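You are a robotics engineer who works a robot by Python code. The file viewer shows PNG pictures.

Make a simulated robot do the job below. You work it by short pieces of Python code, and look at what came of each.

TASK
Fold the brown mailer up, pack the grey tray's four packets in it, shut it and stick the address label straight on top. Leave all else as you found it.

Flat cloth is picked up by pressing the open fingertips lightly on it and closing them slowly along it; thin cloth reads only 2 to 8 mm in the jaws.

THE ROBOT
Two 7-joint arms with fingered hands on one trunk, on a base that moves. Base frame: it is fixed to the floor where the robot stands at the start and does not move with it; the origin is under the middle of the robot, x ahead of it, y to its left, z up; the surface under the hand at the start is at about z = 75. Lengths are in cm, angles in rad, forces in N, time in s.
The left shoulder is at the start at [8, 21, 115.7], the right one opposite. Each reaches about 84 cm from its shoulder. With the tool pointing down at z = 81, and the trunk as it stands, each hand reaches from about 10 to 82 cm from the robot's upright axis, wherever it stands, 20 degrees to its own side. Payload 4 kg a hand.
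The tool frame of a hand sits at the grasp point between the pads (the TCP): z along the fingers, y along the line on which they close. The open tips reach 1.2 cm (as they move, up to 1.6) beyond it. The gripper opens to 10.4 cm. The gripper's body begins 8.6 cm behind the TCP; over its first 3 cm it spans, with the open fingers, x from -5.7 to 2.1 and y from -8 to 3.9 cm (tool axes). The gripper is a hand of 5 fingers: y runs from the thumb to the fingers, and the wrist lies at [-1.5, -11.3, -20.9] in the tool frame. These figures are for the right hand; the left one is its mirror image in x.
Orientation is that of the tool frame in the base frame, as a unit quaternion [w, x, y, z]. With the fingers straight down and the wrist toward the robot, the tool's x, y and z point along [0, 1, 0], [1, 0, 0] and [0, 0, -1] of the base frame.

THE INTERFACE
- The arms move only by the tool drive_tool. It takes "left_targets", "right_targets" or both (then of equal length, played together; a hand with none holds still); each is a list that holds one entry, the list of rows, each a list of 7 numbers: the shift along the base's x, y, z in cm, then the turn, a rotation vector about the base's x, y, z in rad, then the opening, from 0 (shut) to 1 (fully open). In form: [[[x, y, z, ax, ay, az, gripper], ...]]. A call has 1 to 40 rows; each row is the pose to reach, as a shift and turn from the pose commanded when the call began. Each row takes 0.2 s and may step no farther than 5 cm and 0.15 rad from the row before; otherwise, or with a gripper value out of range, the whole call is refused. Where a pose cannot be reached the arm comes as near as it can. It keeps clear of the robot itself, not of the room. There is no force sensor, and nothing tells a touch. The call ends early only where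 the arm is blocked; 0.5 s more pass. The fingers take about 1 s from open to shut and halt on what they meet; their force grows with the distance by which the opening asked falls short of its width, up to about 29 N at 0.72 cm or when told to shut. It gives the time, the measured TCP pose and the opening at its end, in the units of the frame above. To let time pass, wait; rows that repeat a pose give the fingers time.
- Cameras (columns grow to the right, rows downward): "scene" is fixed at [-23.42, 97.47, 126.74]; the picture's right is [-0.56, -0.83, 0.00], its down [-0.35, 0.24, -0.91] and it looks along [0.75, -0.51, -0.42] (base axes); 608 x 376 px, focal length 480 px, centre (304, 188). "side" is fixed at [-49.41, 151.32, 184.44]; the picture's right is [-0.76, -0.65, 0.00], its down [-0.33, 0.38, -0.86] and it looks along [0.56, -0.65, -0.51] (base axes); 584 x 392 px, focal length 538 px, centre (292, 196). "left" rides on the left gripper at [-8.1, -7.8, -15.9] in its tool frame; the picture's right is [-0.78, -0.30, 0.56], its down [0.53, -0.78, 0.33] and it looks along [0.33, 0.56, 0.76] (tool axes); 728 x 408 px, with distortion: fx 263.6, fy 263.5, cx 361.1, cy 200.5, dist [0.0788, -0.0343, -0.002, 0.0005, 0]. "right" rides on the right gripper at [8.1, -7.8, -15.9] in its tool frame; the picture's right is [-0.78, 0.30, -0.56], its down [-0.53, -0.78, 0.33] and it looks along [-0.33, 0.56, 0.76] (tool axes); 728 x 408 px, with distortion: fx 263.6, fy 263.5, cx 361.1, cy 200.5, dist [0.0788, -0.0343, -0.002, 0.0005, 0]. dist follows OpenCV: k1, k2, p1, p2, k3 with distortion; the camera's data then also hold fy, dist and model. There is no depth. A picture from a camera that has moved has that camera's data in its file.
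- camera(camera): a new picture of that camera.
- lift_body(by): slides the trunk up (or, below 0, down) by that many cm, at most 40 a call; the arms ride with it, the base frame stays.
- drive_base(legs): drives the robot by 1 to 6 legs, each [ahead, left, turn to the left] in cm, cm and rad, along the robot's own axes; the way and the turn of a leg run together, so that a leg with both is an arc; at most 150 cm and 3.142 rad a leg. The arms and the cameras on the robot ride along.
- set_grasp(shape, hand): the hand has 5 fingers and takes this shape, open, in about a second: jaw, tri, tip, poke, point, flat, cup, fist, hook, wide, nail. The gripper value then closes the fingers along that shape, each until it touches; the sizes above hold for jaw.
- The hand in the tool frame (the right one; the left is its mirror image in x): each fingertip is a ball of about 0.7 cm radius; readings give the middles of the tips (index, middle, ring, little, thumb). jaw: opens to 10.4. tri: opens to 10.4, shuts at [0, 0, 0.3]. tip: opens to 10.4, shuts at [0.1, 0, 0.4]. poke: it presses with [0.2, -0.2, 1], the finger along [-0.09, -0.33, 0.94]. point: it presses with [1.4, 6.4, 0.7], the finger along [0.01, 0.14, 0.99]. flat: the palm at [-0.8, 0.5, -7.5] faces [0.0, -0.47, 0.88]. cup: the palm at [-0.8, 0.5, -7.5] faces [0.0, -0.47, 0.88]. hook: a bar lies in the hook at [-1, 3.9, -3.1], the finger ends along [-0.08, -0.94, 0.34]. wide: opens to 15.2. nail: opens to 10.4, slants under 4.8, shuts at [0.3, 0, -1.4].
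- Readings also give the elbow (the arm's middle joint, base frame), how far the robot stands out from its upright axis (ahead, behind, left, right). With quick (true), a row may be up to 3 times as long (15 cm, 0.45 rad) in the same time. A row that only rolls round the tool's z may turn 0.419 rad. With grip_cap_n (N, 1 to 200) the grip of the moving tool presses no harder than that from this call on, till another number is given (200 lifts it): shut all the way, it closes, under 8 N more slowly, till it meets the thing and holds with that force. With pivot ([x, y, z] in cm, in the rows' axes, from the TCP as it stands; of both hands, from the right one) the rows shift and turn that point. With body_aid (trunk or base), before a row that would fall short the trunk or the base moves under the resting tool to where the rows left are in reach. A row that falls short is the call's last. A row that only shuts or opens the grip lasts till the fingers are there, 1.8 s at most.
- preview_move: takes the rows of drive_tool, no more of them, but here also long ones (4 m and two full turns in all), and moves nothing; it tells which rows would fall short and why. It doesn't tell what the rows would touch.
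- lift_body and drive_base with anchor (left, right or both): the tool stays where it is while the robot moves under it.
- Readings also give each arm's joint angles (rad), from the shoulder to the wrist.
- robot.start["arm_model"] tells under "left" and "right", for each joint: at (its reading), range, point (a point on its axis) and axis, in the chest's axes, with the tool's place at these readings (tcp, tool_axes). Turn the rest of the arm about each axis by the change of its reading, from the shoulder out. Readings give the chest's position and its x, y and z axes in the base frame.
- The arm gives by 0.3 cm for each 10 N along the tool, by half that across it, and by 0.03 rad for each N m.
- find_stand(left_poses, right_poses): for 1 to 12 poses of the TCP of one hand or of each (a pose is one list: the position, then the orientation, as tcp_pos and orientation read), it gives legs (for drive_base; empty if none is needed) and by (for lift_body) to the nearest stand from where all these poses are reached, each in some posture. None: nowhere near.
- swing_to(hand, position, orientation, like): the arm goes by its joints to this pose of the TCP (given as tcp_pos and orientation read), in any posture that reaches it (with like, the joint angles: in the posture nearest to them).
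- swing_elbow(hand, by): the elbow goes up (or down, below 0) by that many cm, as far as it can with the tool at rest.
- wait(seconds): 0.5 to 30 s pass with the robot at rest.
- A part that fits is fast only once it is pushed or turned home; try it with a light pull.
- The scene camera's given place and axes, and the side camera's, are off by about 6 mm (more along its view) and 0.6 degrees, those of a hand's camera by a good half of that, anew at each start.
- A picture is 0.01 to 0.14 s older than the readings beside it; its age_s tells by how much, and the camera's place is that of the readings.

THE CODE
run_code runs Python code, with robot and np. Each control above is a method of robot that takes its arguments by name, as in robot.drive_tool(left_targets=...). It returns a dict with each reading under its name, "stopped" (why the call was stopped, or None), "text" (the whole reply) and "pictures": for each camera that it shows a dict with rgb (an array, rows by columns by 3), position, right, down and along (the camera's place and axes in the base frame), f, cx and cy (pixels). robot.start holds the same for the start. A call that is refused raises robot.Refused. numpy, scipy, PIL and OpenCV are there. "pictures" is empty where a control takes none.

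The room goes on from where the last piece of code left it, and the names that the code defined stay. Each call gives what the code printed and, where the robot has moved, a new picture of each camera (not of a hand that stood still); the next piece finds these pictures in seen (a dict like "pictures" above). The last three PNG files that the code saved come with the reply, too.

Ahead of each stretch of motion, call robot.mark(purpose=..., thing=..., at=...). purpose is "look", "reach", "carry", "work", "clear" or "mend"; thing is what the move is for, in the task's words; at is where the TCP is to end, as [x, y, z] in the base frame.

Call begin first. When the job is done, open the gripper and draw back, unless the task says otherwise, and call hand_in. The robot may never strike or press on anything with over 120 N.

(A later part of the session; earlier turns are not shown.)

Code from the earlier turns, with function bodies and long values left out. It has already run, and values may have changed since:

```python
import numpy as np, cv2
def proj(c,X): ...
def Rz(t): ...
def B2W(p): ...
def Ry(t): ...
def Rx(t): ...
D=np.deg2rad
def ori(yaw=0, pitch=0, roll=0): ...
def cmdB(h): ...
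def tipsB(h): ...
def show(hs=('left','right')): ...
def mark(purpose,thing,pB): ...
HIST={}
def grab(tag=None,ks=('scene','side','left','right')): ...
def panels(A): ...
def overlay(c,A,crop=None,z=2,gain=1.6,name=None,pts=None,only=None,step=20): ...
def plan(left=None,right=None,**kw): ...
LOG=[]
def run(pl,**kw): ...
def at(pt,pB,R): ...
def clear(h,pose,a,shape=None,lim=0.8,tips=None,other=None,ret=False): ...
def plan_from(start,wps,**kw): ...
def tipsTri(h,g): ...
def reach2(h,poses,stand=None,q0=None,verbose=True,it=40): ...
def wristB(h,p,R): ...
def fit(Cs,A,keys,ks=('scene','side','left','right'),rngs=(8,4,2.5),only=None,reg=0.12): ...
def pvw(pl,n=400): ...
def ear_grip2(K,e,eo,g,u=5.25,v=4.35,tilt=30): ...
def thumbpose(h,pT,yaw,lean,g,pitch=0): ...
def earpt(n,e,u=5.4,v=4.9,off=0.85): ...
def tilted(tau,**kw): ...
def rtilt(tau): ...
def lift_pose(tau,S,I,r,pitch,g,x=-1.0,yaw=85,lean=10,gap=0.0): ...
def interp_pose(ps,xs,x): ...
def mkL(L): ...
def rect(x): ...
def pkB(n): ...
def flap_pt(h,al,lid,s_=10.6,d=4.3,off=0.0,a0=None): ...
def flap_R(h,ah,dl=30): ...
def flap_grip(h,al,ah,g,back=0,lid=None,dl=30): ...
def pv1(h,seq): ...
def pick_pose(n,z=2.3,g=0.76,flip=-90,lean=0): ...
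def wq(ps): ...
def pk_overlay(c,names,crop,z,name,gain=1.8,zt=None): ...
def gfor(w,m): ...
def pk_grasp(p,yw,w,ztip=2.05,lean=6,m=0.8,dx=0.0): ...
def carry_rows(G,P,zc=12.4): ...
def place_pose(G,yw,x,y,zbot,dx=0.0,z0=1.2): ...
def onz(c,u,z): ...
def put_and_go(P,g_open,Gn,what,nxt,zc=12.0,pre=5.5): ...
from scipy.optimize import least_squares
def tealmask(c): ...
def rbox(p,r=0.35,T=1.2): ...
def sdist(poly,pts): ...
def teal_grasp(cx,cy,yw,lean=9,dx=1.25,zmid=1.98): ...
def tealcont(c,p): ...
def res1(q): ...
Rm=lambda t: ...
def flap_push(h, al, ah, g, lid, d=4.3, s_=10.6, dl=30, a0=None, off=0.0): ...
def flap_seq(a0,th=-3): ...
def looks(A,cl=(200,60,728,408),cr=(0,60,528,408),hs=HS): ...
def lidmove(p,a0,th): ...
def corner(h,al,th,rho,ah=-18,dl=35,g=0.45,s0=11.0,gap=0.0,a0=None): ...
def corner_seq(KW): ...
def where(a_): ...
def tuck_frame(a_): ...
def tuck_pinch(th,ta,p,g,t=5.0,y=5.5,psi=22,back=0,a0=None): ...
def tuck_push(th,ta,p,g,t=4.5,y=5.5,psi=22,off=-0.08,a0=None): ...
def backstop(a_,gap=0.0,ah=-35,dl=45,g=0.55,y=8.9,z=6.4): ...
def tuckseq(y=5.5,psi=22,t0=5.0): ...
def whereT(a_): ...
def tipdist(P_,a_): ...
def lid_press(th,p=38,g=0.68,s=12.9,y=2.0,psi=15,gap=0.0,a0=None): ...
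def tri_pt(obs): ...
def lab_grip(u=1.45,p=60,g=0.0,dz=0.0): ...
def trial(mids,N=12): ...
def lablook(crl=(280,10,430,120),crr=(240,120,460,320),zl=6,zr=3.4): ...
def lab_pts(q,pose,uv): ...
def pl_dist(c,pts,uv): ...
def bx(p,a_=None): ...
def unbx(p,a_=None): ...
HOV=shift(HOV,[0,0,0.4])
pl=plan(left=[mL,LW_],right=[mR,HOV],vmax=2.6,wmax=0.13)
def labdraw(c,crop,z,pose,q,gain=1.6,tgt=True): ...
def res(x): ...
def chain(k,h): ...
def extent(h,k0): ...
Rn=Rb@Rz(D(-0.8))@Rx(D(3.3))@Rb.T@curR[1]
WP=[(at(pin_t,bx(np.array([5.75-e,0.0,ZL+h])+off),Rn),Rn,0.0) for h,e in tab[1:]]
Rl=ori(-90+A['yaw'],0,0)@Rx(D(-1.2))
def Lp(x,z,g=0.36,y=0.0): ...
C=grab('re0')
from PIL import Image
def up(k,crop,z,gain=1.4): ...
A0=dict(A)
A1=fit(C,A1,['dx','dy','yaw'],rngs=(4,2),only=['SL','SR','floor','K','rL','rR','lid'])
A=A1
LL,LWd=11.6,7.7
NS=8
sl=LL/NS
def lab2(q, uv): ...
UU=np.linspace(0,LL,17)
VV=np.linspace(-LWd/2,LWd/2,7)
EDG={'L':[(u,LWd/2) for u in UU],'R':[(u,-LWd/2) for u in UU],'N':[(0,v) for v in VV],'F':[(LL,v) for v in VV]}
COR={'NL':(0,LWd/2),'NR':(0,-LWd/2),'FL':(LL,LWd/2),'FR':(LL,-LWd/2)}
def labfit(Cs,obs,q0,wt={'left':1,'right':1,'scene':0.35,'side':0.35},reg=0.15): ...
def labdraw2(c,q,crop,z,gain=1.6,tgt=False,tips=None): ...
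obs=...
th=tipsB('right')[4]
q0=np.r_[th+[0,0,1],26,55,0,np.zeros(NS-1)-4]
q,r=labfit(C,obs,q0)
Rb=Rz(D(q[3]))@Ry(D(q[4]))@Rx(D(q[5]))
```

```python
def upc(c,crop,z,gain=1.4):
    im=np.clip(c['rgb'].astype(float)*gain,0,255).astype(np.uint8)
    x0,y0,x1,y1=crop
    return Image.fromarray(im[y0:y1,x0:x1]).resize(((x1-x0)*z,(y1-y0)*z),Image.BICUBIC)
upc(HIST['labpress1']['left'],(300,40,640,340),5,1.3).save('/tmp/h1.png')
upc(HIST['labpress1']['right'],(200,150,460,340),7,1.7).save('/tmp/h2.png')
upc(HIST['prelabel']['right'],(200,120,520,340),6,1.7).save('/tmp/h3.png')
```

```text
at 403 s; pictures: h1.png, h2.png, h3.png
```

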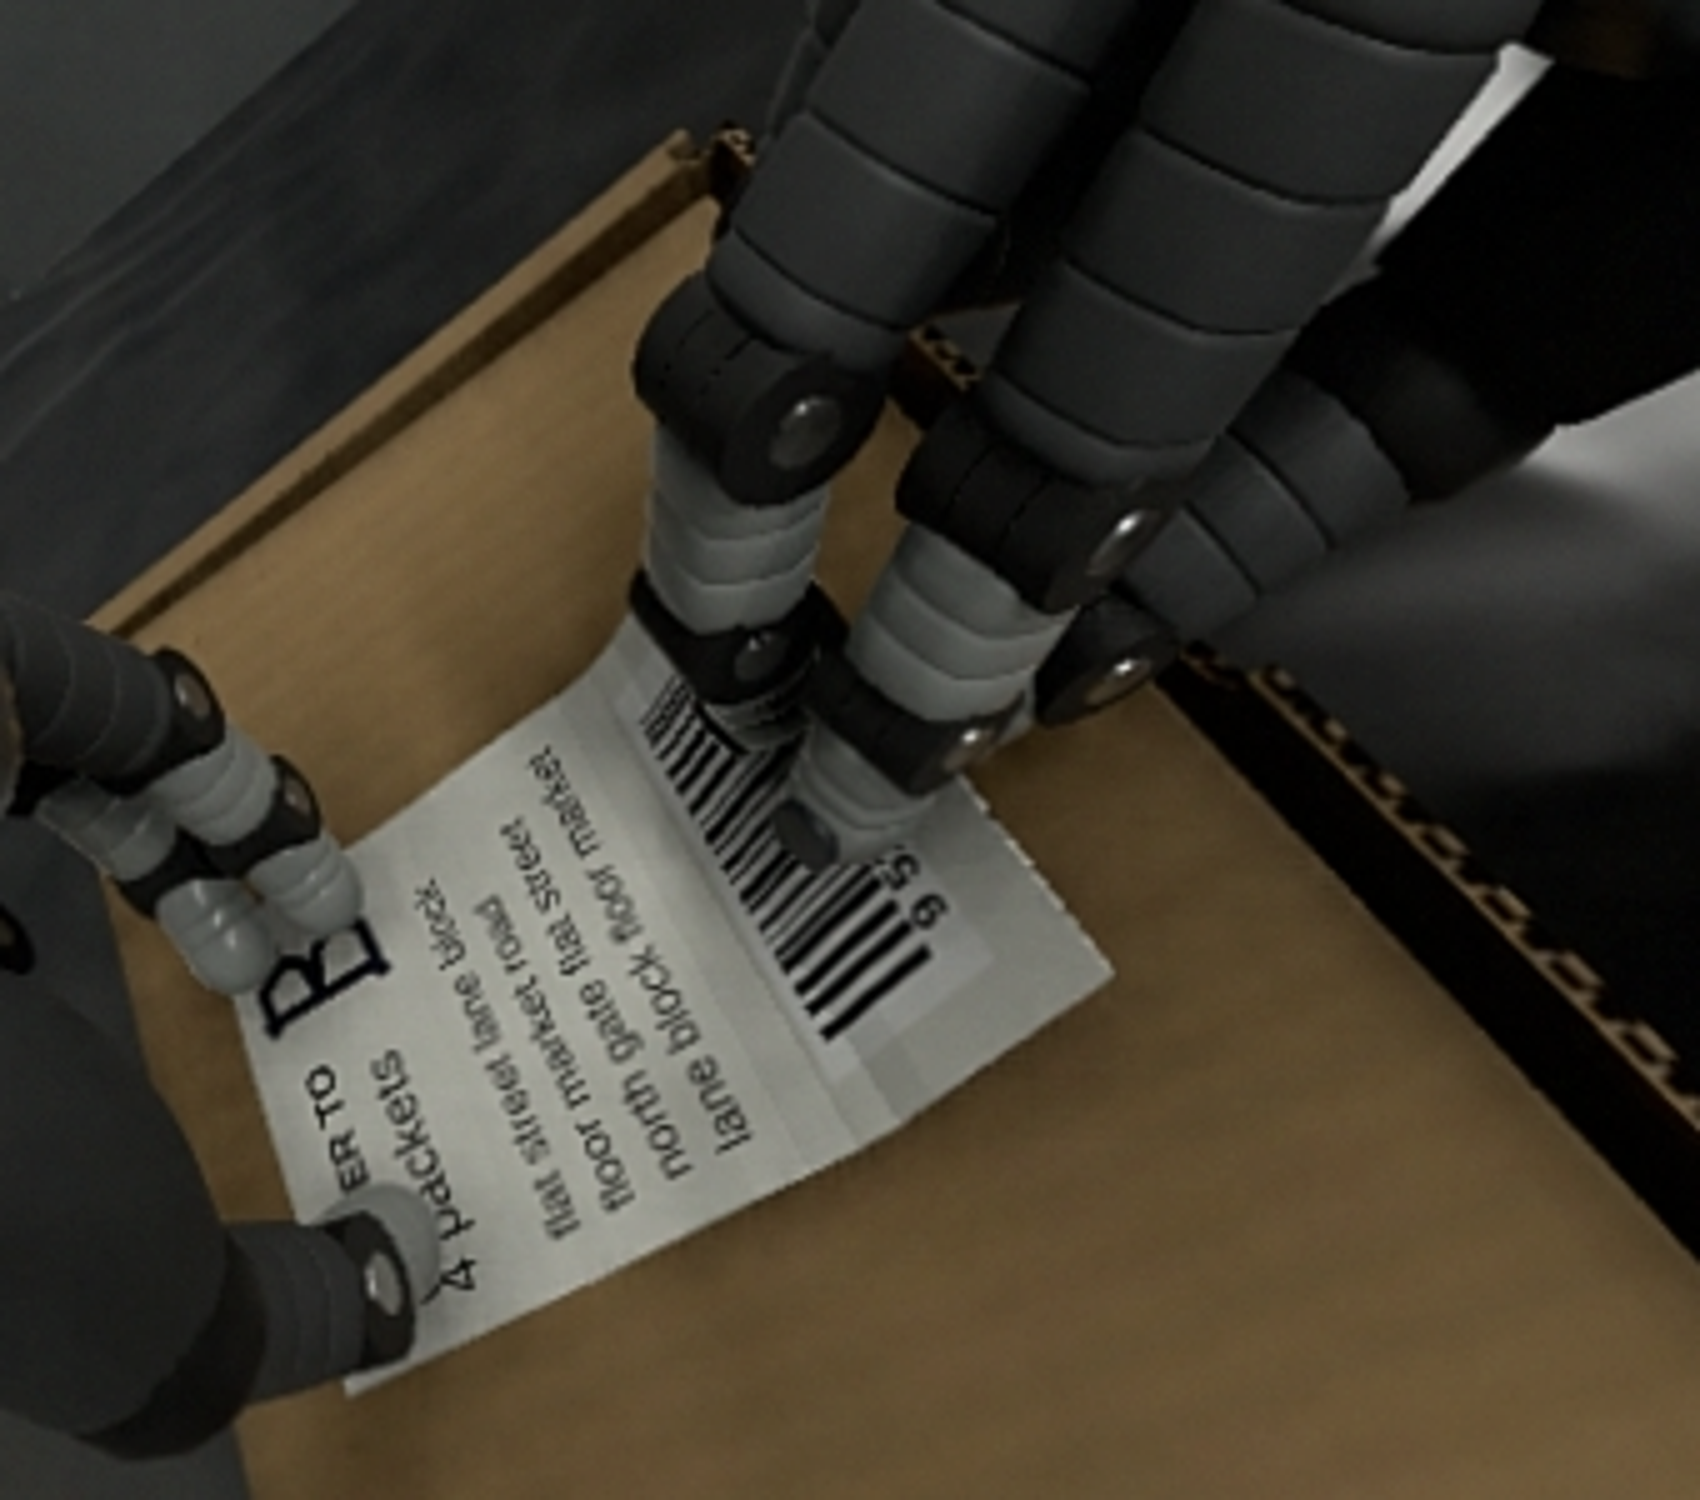

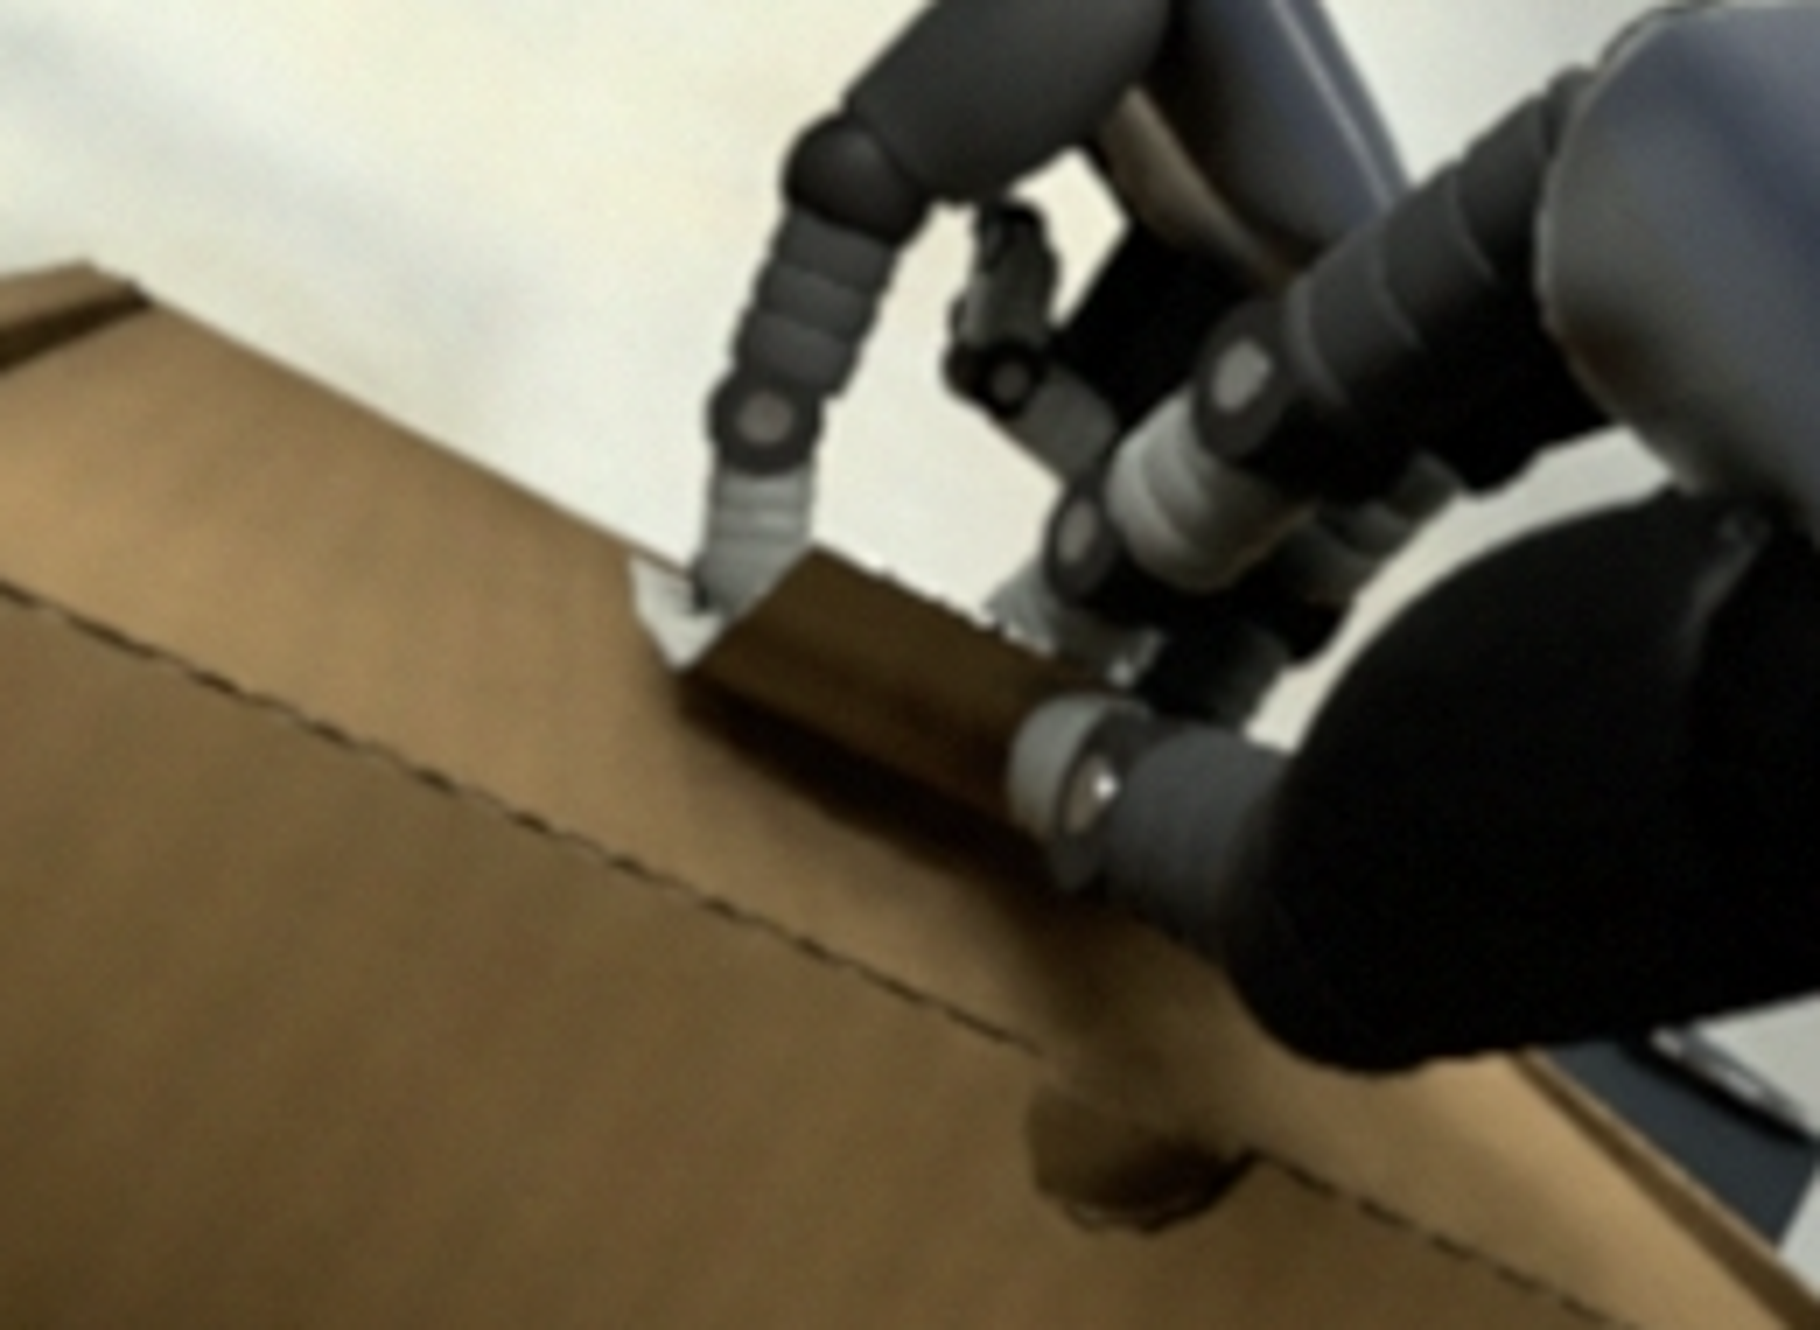

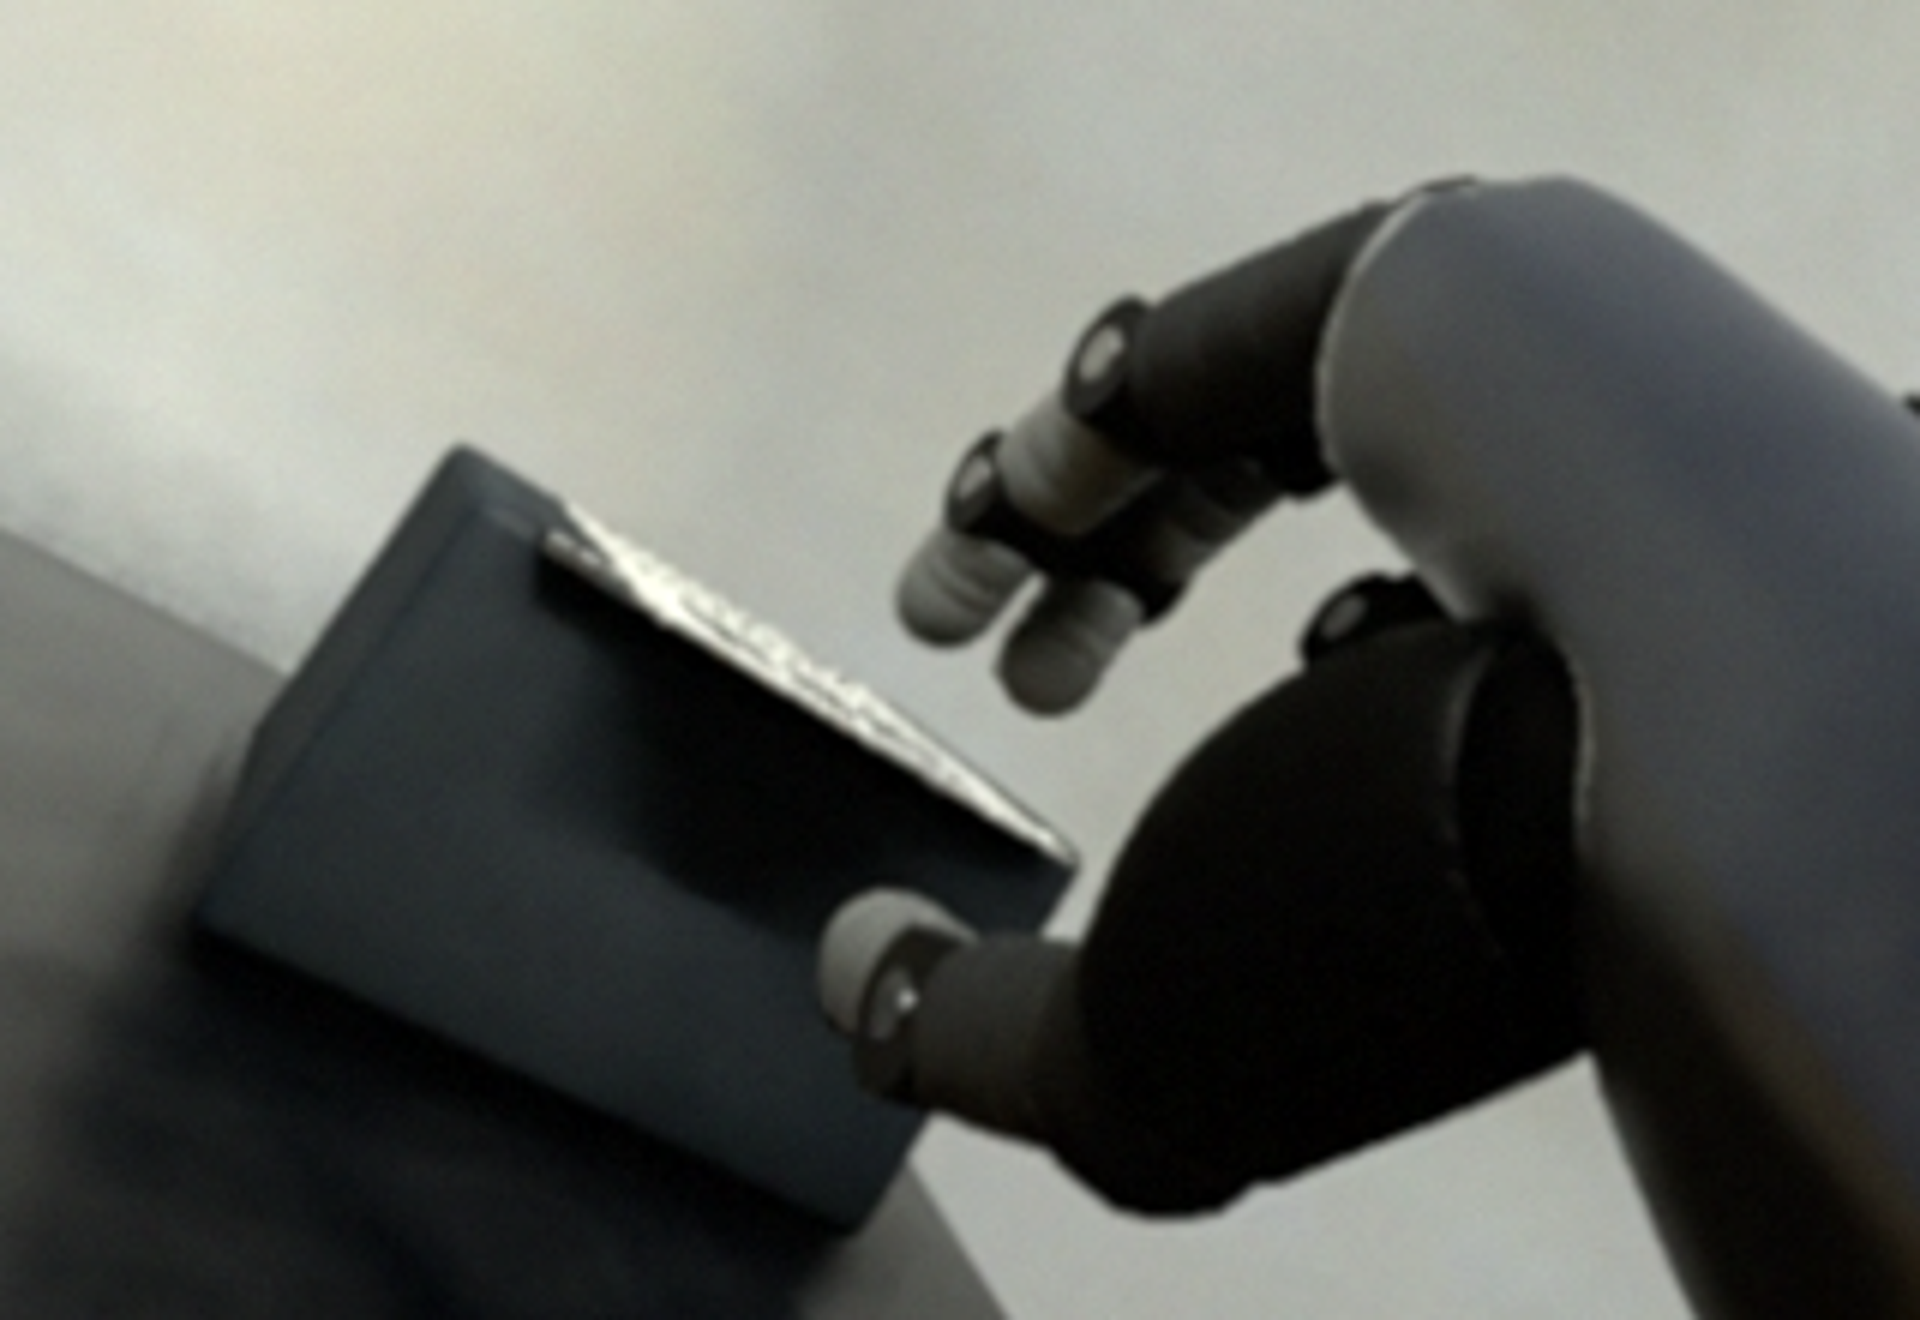

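```python
cur=cmdB('right')
def isposes(v):
    return isinstance(v,list) and len(v)>0 and isinstance(v[-1],(tuple,list)) and len(v[-1])==3 and isinstance(v[-1][1],np.ndarray) and v[-1][1].shape==(3,3)
for n,v in list(globals().items()):
    vs=[(n,v)] if not isinstance(v,dict) else [(n+'.'+str(k),x) for k,x in v.items() if k in('left','right')]
    for nn,x in vs:
        try:
            if isposes(x) and np.linalg.norm(np.array(x[-1][0])-cur[0])<0.3:
                print(nn,len(x))
                for p,R,g in x:
                    tp=np.array(tipsTri('right',g))@R.T+p
                    print('  ',np.round(unbx(p,A0),2),round(g,3),'pitch',round(np.degrees(np.arctan2(R[2,1],np.hypot(R[0,1],R[1,1]))),1),'yaw',round(np.degrees(np.arctan2(R[1,2],R[0,2])),1),'thumb',np.round(unbx(tp[4],A0),2),'idx',np.round(unbx(tp[0],A0),2))
        except Exception as e: pass
print('WP',[(np.round(unbx(w[0],A0),2),w[2]) for w in WP])
```

```text
rows 9
   [-4.55  0.23 10.52] 0.14 pitch 60.0 yaw 17.7 thumb [-4.95  0.3   9.11] idx [-3.5   1.02 11.59]
   [-6.05  0.23 10.57] 0.16 pitch 60.0 yaw 17.7 thumb [-6.5   0.3   9.07] idx [-4.95  1.02 11.73]
   [-7.2   0.11 11.17] 0.204 pitch 60.0 yaw 17.7 thumb [-7.77  0.19  9.48] idx [-5.99  0.89 12.53]
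   [-8.48 -1.31 12.85] 0.308 pitch 59.8 yaw 17.8 thumb [-9.33 -1.21 10.7 ] idx [-7.01 -0.54 14.67]
   [-9.24 -3.18 14.49] 0.412 pitch 58.2 yaw 18.7 thumb [-10.44  -3.11  11.92] idx [-7.46 -2.37 16.72]
   [-9.57 -5.36 16.01] 0.494 pitch 55.1 yaw 20.4 thumb [-11.17  -5.4   13.16] idx [-7.47 -4.44 18.48]
   [-9.65 -7.71 17.41] 0.576 pitch 50.7 yaw 22.7 thumb [-11.72  -7.93  14.37] idx [-7.16 -6.58 20.02]
   [ -9.72 -10.05  18.8 ] 0.659 pitch 46.2 yaw 25.1 thumb [-12.3  -10.52  15.65] idx [-6.83 -8.69 21.52]
   [ -9.76 -11.23  19.5 ] 0.7 pitch 44.0 yaw 26.3 thumb [-12.6  -11.83  16.31] idx [-6.66 -9.72 22.24]
WP [(array([-1.87,  0.23, 16.12]), 0.0), (array([-2.84,  0.23, 15.12]), 0.0), (array([-3.52,  0.23, 14.12]), 0.0), (array([-3.98,  0.23, 13.12]), 0.0), (array([-4.28,  0.23, 12.12]), 0.0), (array([-4.43,  0.23, 11.22]), 0.0), (array([-4.55,  0.23, 10.42]), 0.0)]
at 403 s; pictures: none, as the robot has not moved
```

```python
print('HOV',np.round(unbx(HOV[0],A0),2),HOV[2]); print(np.round(Rn,3)); print('Rl',np.round(Rl,3))
dyaw=A['yaw']-A0['yaw']
Rl=ori(-90+A['yaw'],0,0)
def thp(g): return np.array([0,-(0.73+5.2*g) if g<0.5 else -(0.7+5.83*g),0.3])
def Rt(tb,R,g): return (at(thp(g),bx(tb),R),R,g)
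print('thumb now',np.round(unbx(tipsB('right')[4]),2),thp(0.7),thp(0.15))
Rh=Rz(D(dyaw))@HOV[1]
wr=[Rt([-10.3,-9.8,18.0],ori(25,48,0),0.58),Rt([-6.0,-4.3,18.6],ori(20,56,0),0.33),Rt([-2.2,0.44,17.6],Rh,0.15)]
wl=[Lp(4.8,11.2,0.36,1.6),Lp(4.6,13.2,0.36,6.5),Lp(4.2,13.5,0.36,10.5)]
pl=plan(left=wl,right=wr,vmax=2.2,wmax=0.08,gmax=0.1)
print(len(pl['right']))
for a,b in zip(pl['left'],pl['right']):
    print(np.round(unbx(a[0]),1),np.round(unbx(b[0]+b[1]@thp(b[2])),1),round(b[2],2),np.round(wristB('right',b[0],b[1]),1),clear('right',b,A,'tri',0.8,tipsTri('right',b[2]),other=(a,'tri')))
print(pvw(pl,900))
_=reach2('right',pl['right'][::3]+[pl['right'][-1]])
```

```text
HOV [-2.17  0.44 18.1 ] 0.0
[[-0.272  0.493  0.827]
 [ 0.961  0.088  0.264]
 [ 0.058  0.866 -0.497]]
Rl [[ 0.969  0.247  0.005]
 [ 0.247 -0.969 -0.02 ]
 [ 0.     0.021 -1.   ]]
thumb now [-11.47 -11.35  15.88] [ 0.    -4.781  0.3  ] [ 0.   -1.51  0.3 ]
8
[5.3 1.  9.5] [-10.9 -10.8  16.8] 0.65 [-26.4 -23.2  26.7] 
[ 5.   1.9 10.8] [-9.8 -9.2 17.7] 0.56 [-26.8 -21.4  26.3] 
[ 4.8  3.1 11.8] [-8.3 -7.4 18.4] 0.47 [-26.9 -19.2  25.3] 
[ 4.7  4.7 12.4] [-6.9 -5.5 18.5] 0.39 [-26.7 -16.6  24. ] 
[ 4.6  6.3 12.9] [-5.5 -3.7 18.4] 0.31 [-26.5 -14.1  22.7] 
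[ 4.4  7.9 13.3] [-4.2 -2.  18.1] 0.24 [-26.1 -11.7  21.5] 
[ 4.3  9.6 13.4] [-2.9 -0.4 17.8] 0.18 [-25.6  -9.4  20.3] 
[ 4.2 10.5 13.5] [-2.2  0.4 17.6] 0.15 [-25.4  -8.2  19.7] 
every row is in reach
left fingertips at the last pose, as now bent (base frame): [[48.7, 16.5, 88.0], [50.3, 17.2, 88.0], [50.6, 20.9, 94.0], [51.6, 21.4, 94.6], [47.7, 21.8, 88.1]]
right fingertips at the last pose, as now bent (base frame): [[48.6, 9.8, 97.6], [49.4, 8.1, 97.6], [42.9, 3.5, 96.1], [42.9, 2.3, 96.4], [44.8, 7.0, 89.7]]
True
r [ -6.5 -12.   20.2] err 0.00 q [-0.75 -0.59  0.81  2.35  0.74 -0.47 -0.29] margin 0.21@4 elbow [-53. -33.  16.]
r [-5.3 -6.7 20.9] err 0.00 q [-0.34 -0.44  0.17  2.29  0.21 -0.28 -0.13] margin 0.27@4 elbow [-53. -26.  13.]
r [-3.3 -1.1 19.4] err 0.00 q [ 0.39 -0.41 -0.64  2.09 -0.35 -0.07  0.1 ] margin 0.47@4 elbow [-54. -18.  13.]
r [-3.  -0.2 19.1] err 0.00 q [ 0.52 -0.43 -0.76  2.05 -0.4  -0.03  0.1 ] margin 0.51@4 elbow [-54. -16.  13.]
at 403 s; pictures: scene, side
```

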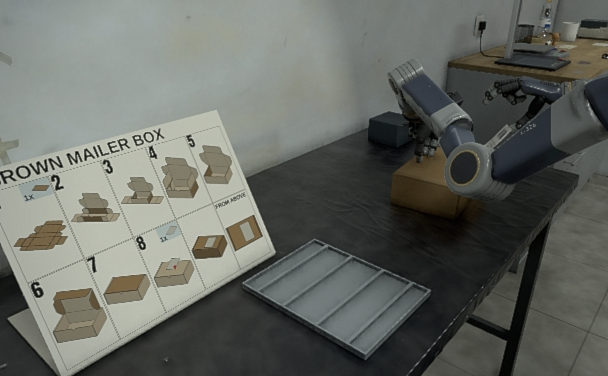

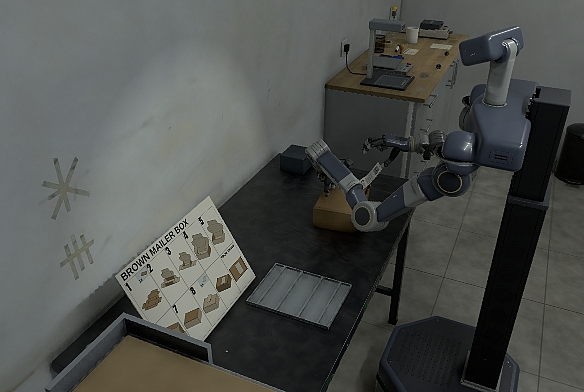

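```python
wr=[Rt([-11.5,-11.3,18.3],ori(25.5,47.5,0),0.62),Rt([-9.8,-9.2,19.0],ori(23.5,51,0),0.5),Rt([-6.0,-4.3,18.8],ori(20,57,0),0.3),Rt([-2.2,0.44,17.8],Rh,0.15)]
c0=unbx(cmdB('left')[0])
wl=[Lp(c0[0],11.3,0.36,c0[1]+0.3),Lp(4.8,13.2,0.36,5.5),Lp(4.2,13.5,0.36,10.5)]
pr=plan_from(cmdB('right'),wr,vmax=2.0,wmax=0.08,gmax=0.1); pll=plan_from(cmdB('left'),wl,vmax=2.2)
pll=pll+[pll[-1]]*(len(pr)-len(pll))
pl={'left':pll,'right':pr}
bad=False
for a,b in zip(pl['left'],pl['right']):
    s=clear('right',b,A,'tri',0.8,tipsTri('right',b[2]),other=(a,'tri')); bad|=bool(s)
    print(np.round(unbx(a[0]),1),np.round(unbx(b[0]+b[1]@thp(b[2])),1),round(b[2],2),s)
if pvw(pl,60) and not bad:
    mark('mend','address label',pr[-1][0])
    r=run(pl); show()
    C=grab('re1')
    upc(C['left'],(280,0,728,330),4,1.3).save('/tmp/a_left.png'); upc(C['right'],(150,120,480,380),5,1.7).save('/tmp/a_right.png')
```

```text
[5.5 0.8 9.8] [-11.3 -11.3  16.9] 0.67 
[ 5.3  1.8 11.3] [-10.9 -10.6  18.1] 0.6 
[ 5.1  3.4 12.3] [-9.9 -9.4 18.8] 0.51 
[ 4.8  5.4 13. ] [-8.6 -7.8 19.1] 0.44 
[ 4.6  7.4 13.3] [-7.4 -6.2 18.9] 0.38 
[ 4.3  9.5 13.4] [-6.2 -4.6 18.8] 0.31 
[ 4.2 10.5 13.5] [-5.1 -3.2 18.5] 0.26 
[ 4.2 10.5 13.5] [-3.9 -1.7 18.2] 0.22 
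[ 4.2 10.5 13.5] [-2.8 -0.3 17.9] 0.17 
[ 4.2 10.5 13.5] [-2.2  0.4 17.8] 0.15 
every row is in reach
left fingertips at the last pose, as n
left tri tcpB [ 0.22 10.71 13.55] err [-0.16 -0.27  0.05] rot err [-0.002 -0.     0.   ] w 3.8
   tips tool [[-0.86, 2.65, 0.41], [0.93, 2.58, 0.44], [2.52, -0.67, -5.63], [3.57, -0.93, -6.18], [0.02, -2.7, 0.27]]
   tips B [[0.02, 7.93, 13.15], [1.74, 8.42, 13.11], [2.51, 11.97, 19.18], [3.47, 12.47, 19.73], [-0.4, 13.33, 13.27]]
   q [0.169, 0.848, -0.501, 1.325, 0.986, -1.698, -0.892] elbowB [-25.6  29.1  18.6]
right tri tcpB [-2.95 -0.14 19.16] err [ 0.01  0.03 -0.1 ] rot err [-0.    -0.002  0.003] w 1.58
   tips tool [[0.77, 0.97, 0.26], [-0.89, 1.1, 0.23], [-2.55, -0.38, -6.42], [-3.7, -0.49, -7.16], [0.11, -0.65, 0.11]]
   tips B [[-2.49, 0.79, 19.87], [-1.99, -0.79, 20.0], [-7.77, -4.2, 22.03], [-8.12, -5.49, 22.3], [-3.2, -0.1, 18.54]]
   q [0.471, -0.433, -0.731, 2.07, -0.686, -0.038, 0.396] elbowB [-53.5 -15.7  13. ]
base [-50.6   0.3] 0.131 chest z 114.84 t 405.6
at 406 s; pictures: scene, right, left, side, a_left.png, a_right.png
```

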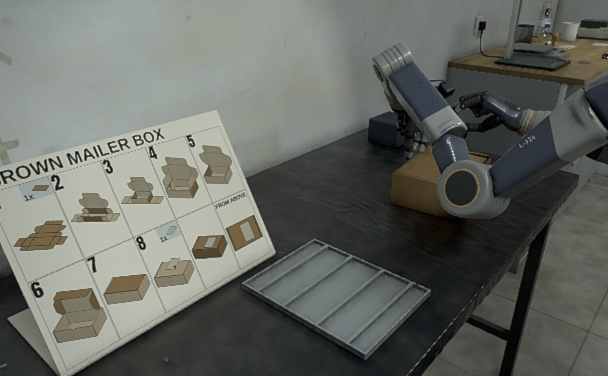

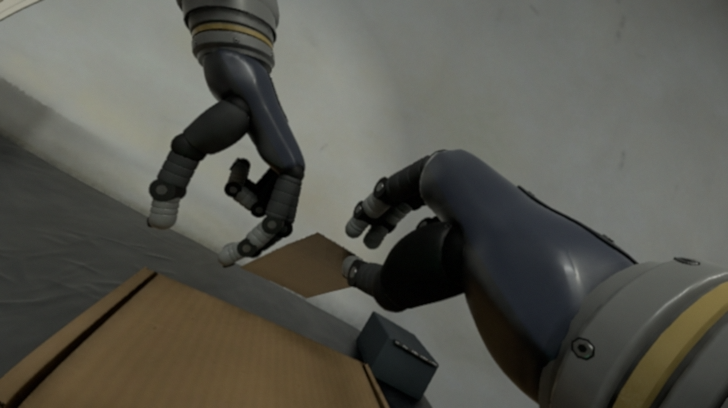

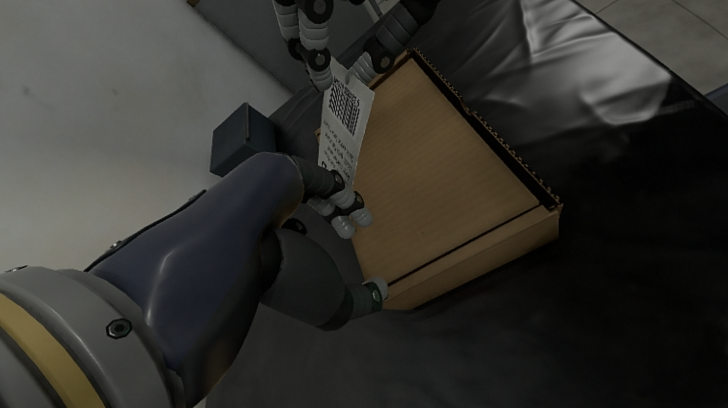

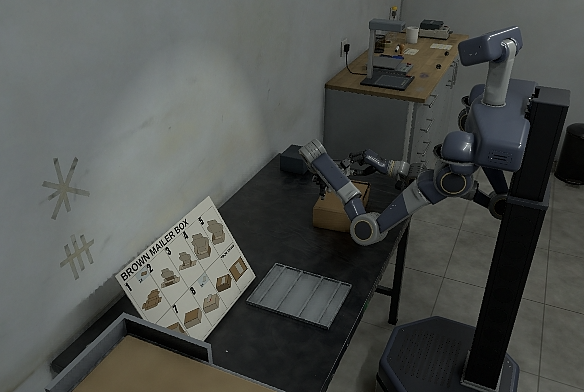

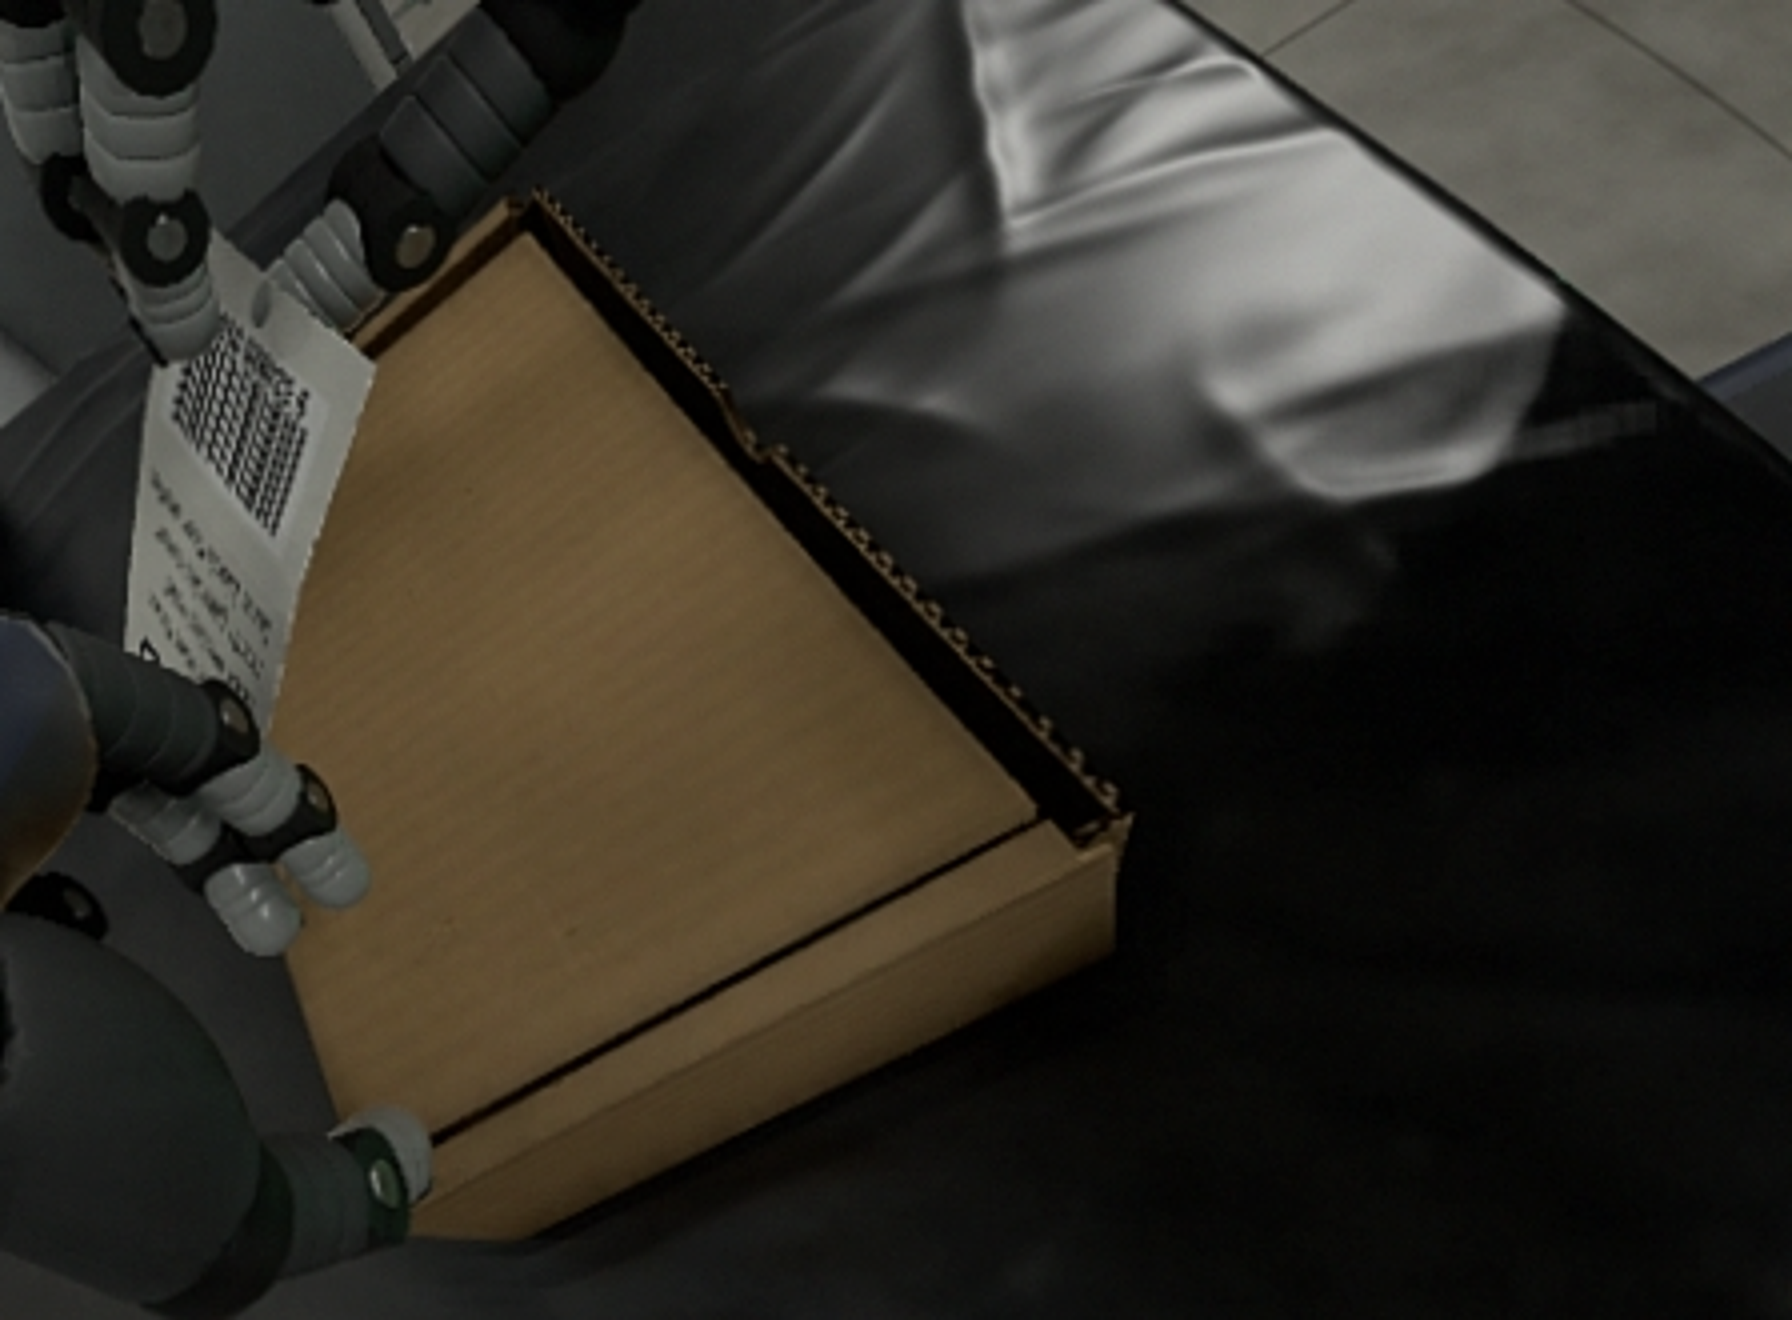

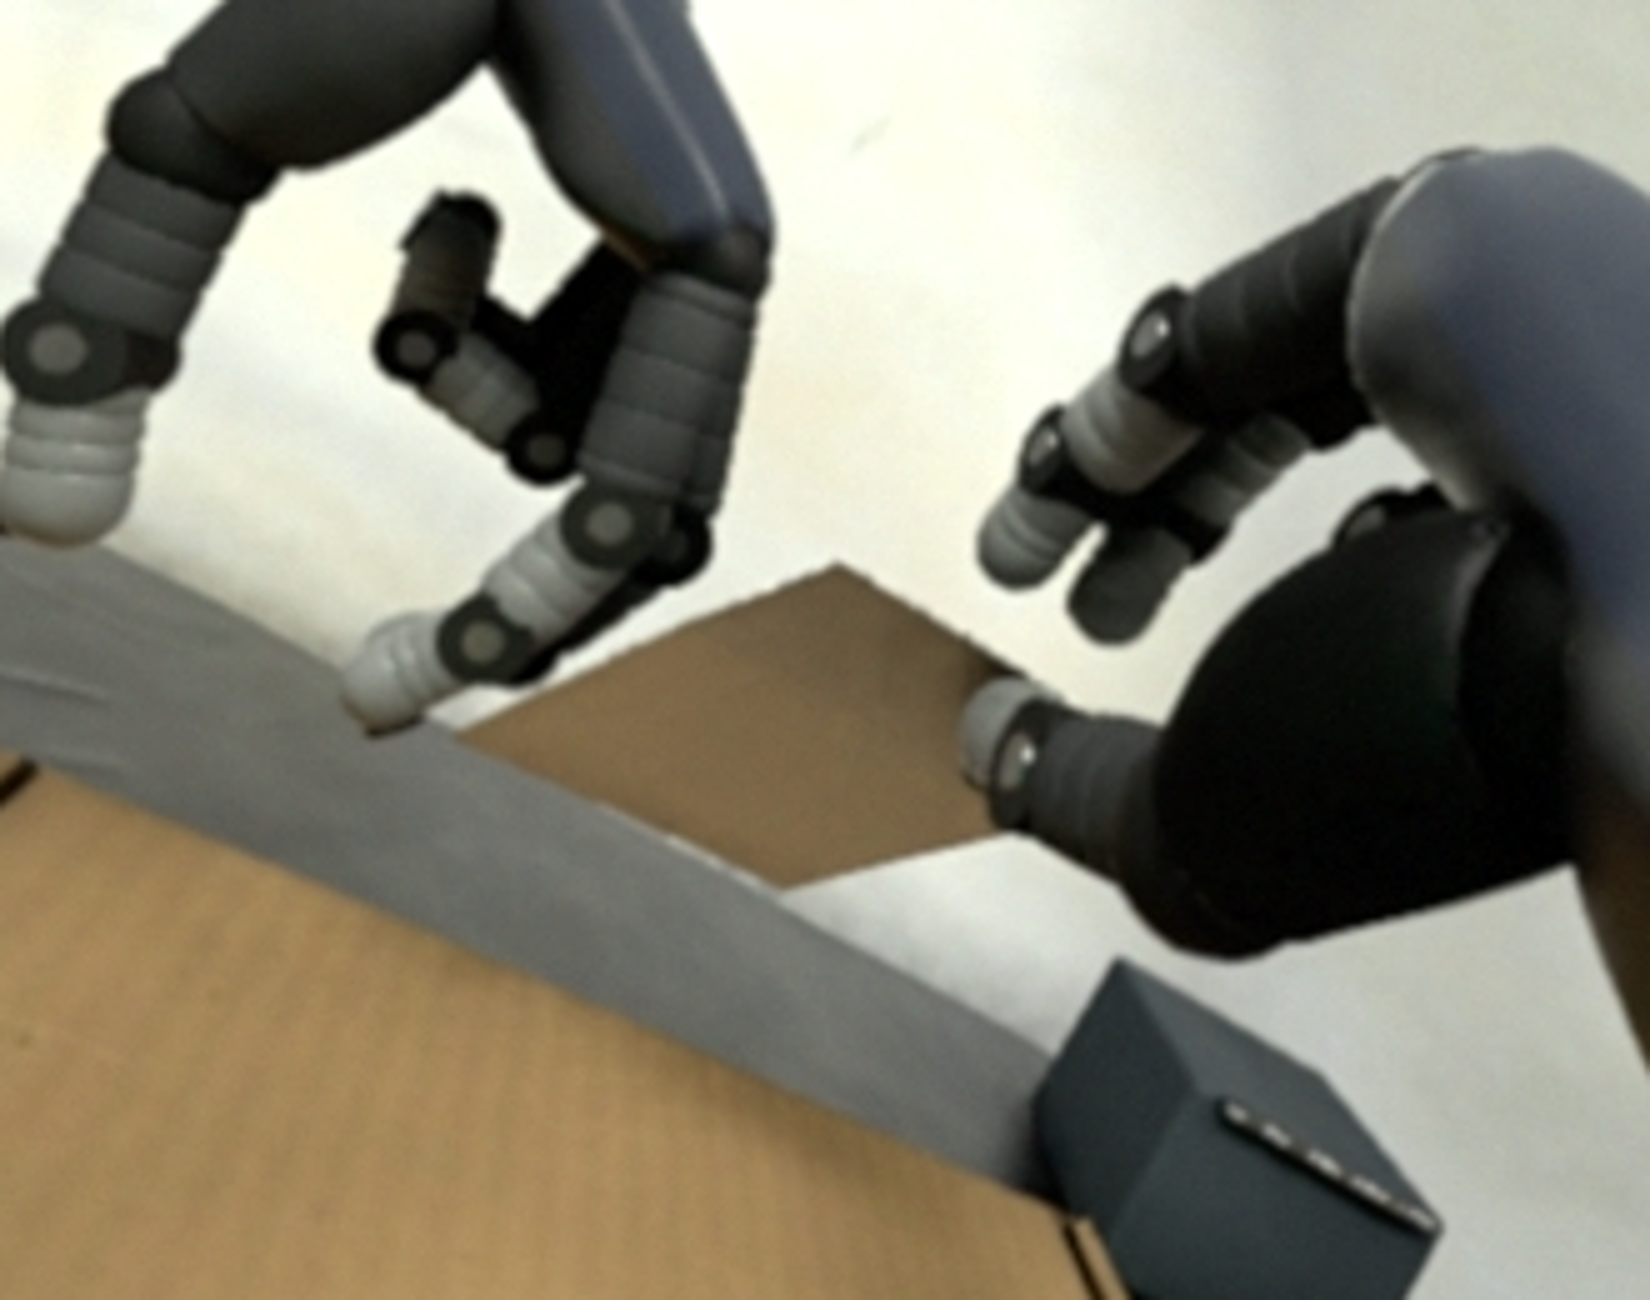

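```python
r=robot.camera(camera='right'); print(r['text'][:1500]); print(r.keys())
upc(C['left'],(300,40,400,130),14,1.6).save('/tmp/b_left.png')
A=fit(C,A,['dx','dy','yaw'],rngs=(4,2),only=['SL','SR','floor','K','rL','rR','lid'])
Image.fromarray(overlay(C['left'],A,(300,20,600,330),5,1.5,only=['lid','rL','rR','F'])).save('/tmp/o_left.png')
Image.fromarray(overlay(C['right'],A,(220,210,400,330),10,1.8,only=['lid'])).save('/tmp/o_right.png')
```

```text
taken
dict_keys(['stopped', 'text', 'taken', 'pictures'])
{'dx': -1.13, 'dy': -0.02, 'yaw': 14.41} {'scene': (128, 0.44), 'side': (118, 0.46), 'left': (46, 1.28), 'right': (53, 2.14)}
at 407 s; pictures: b_left.png, o_left.png, o_right.png
```

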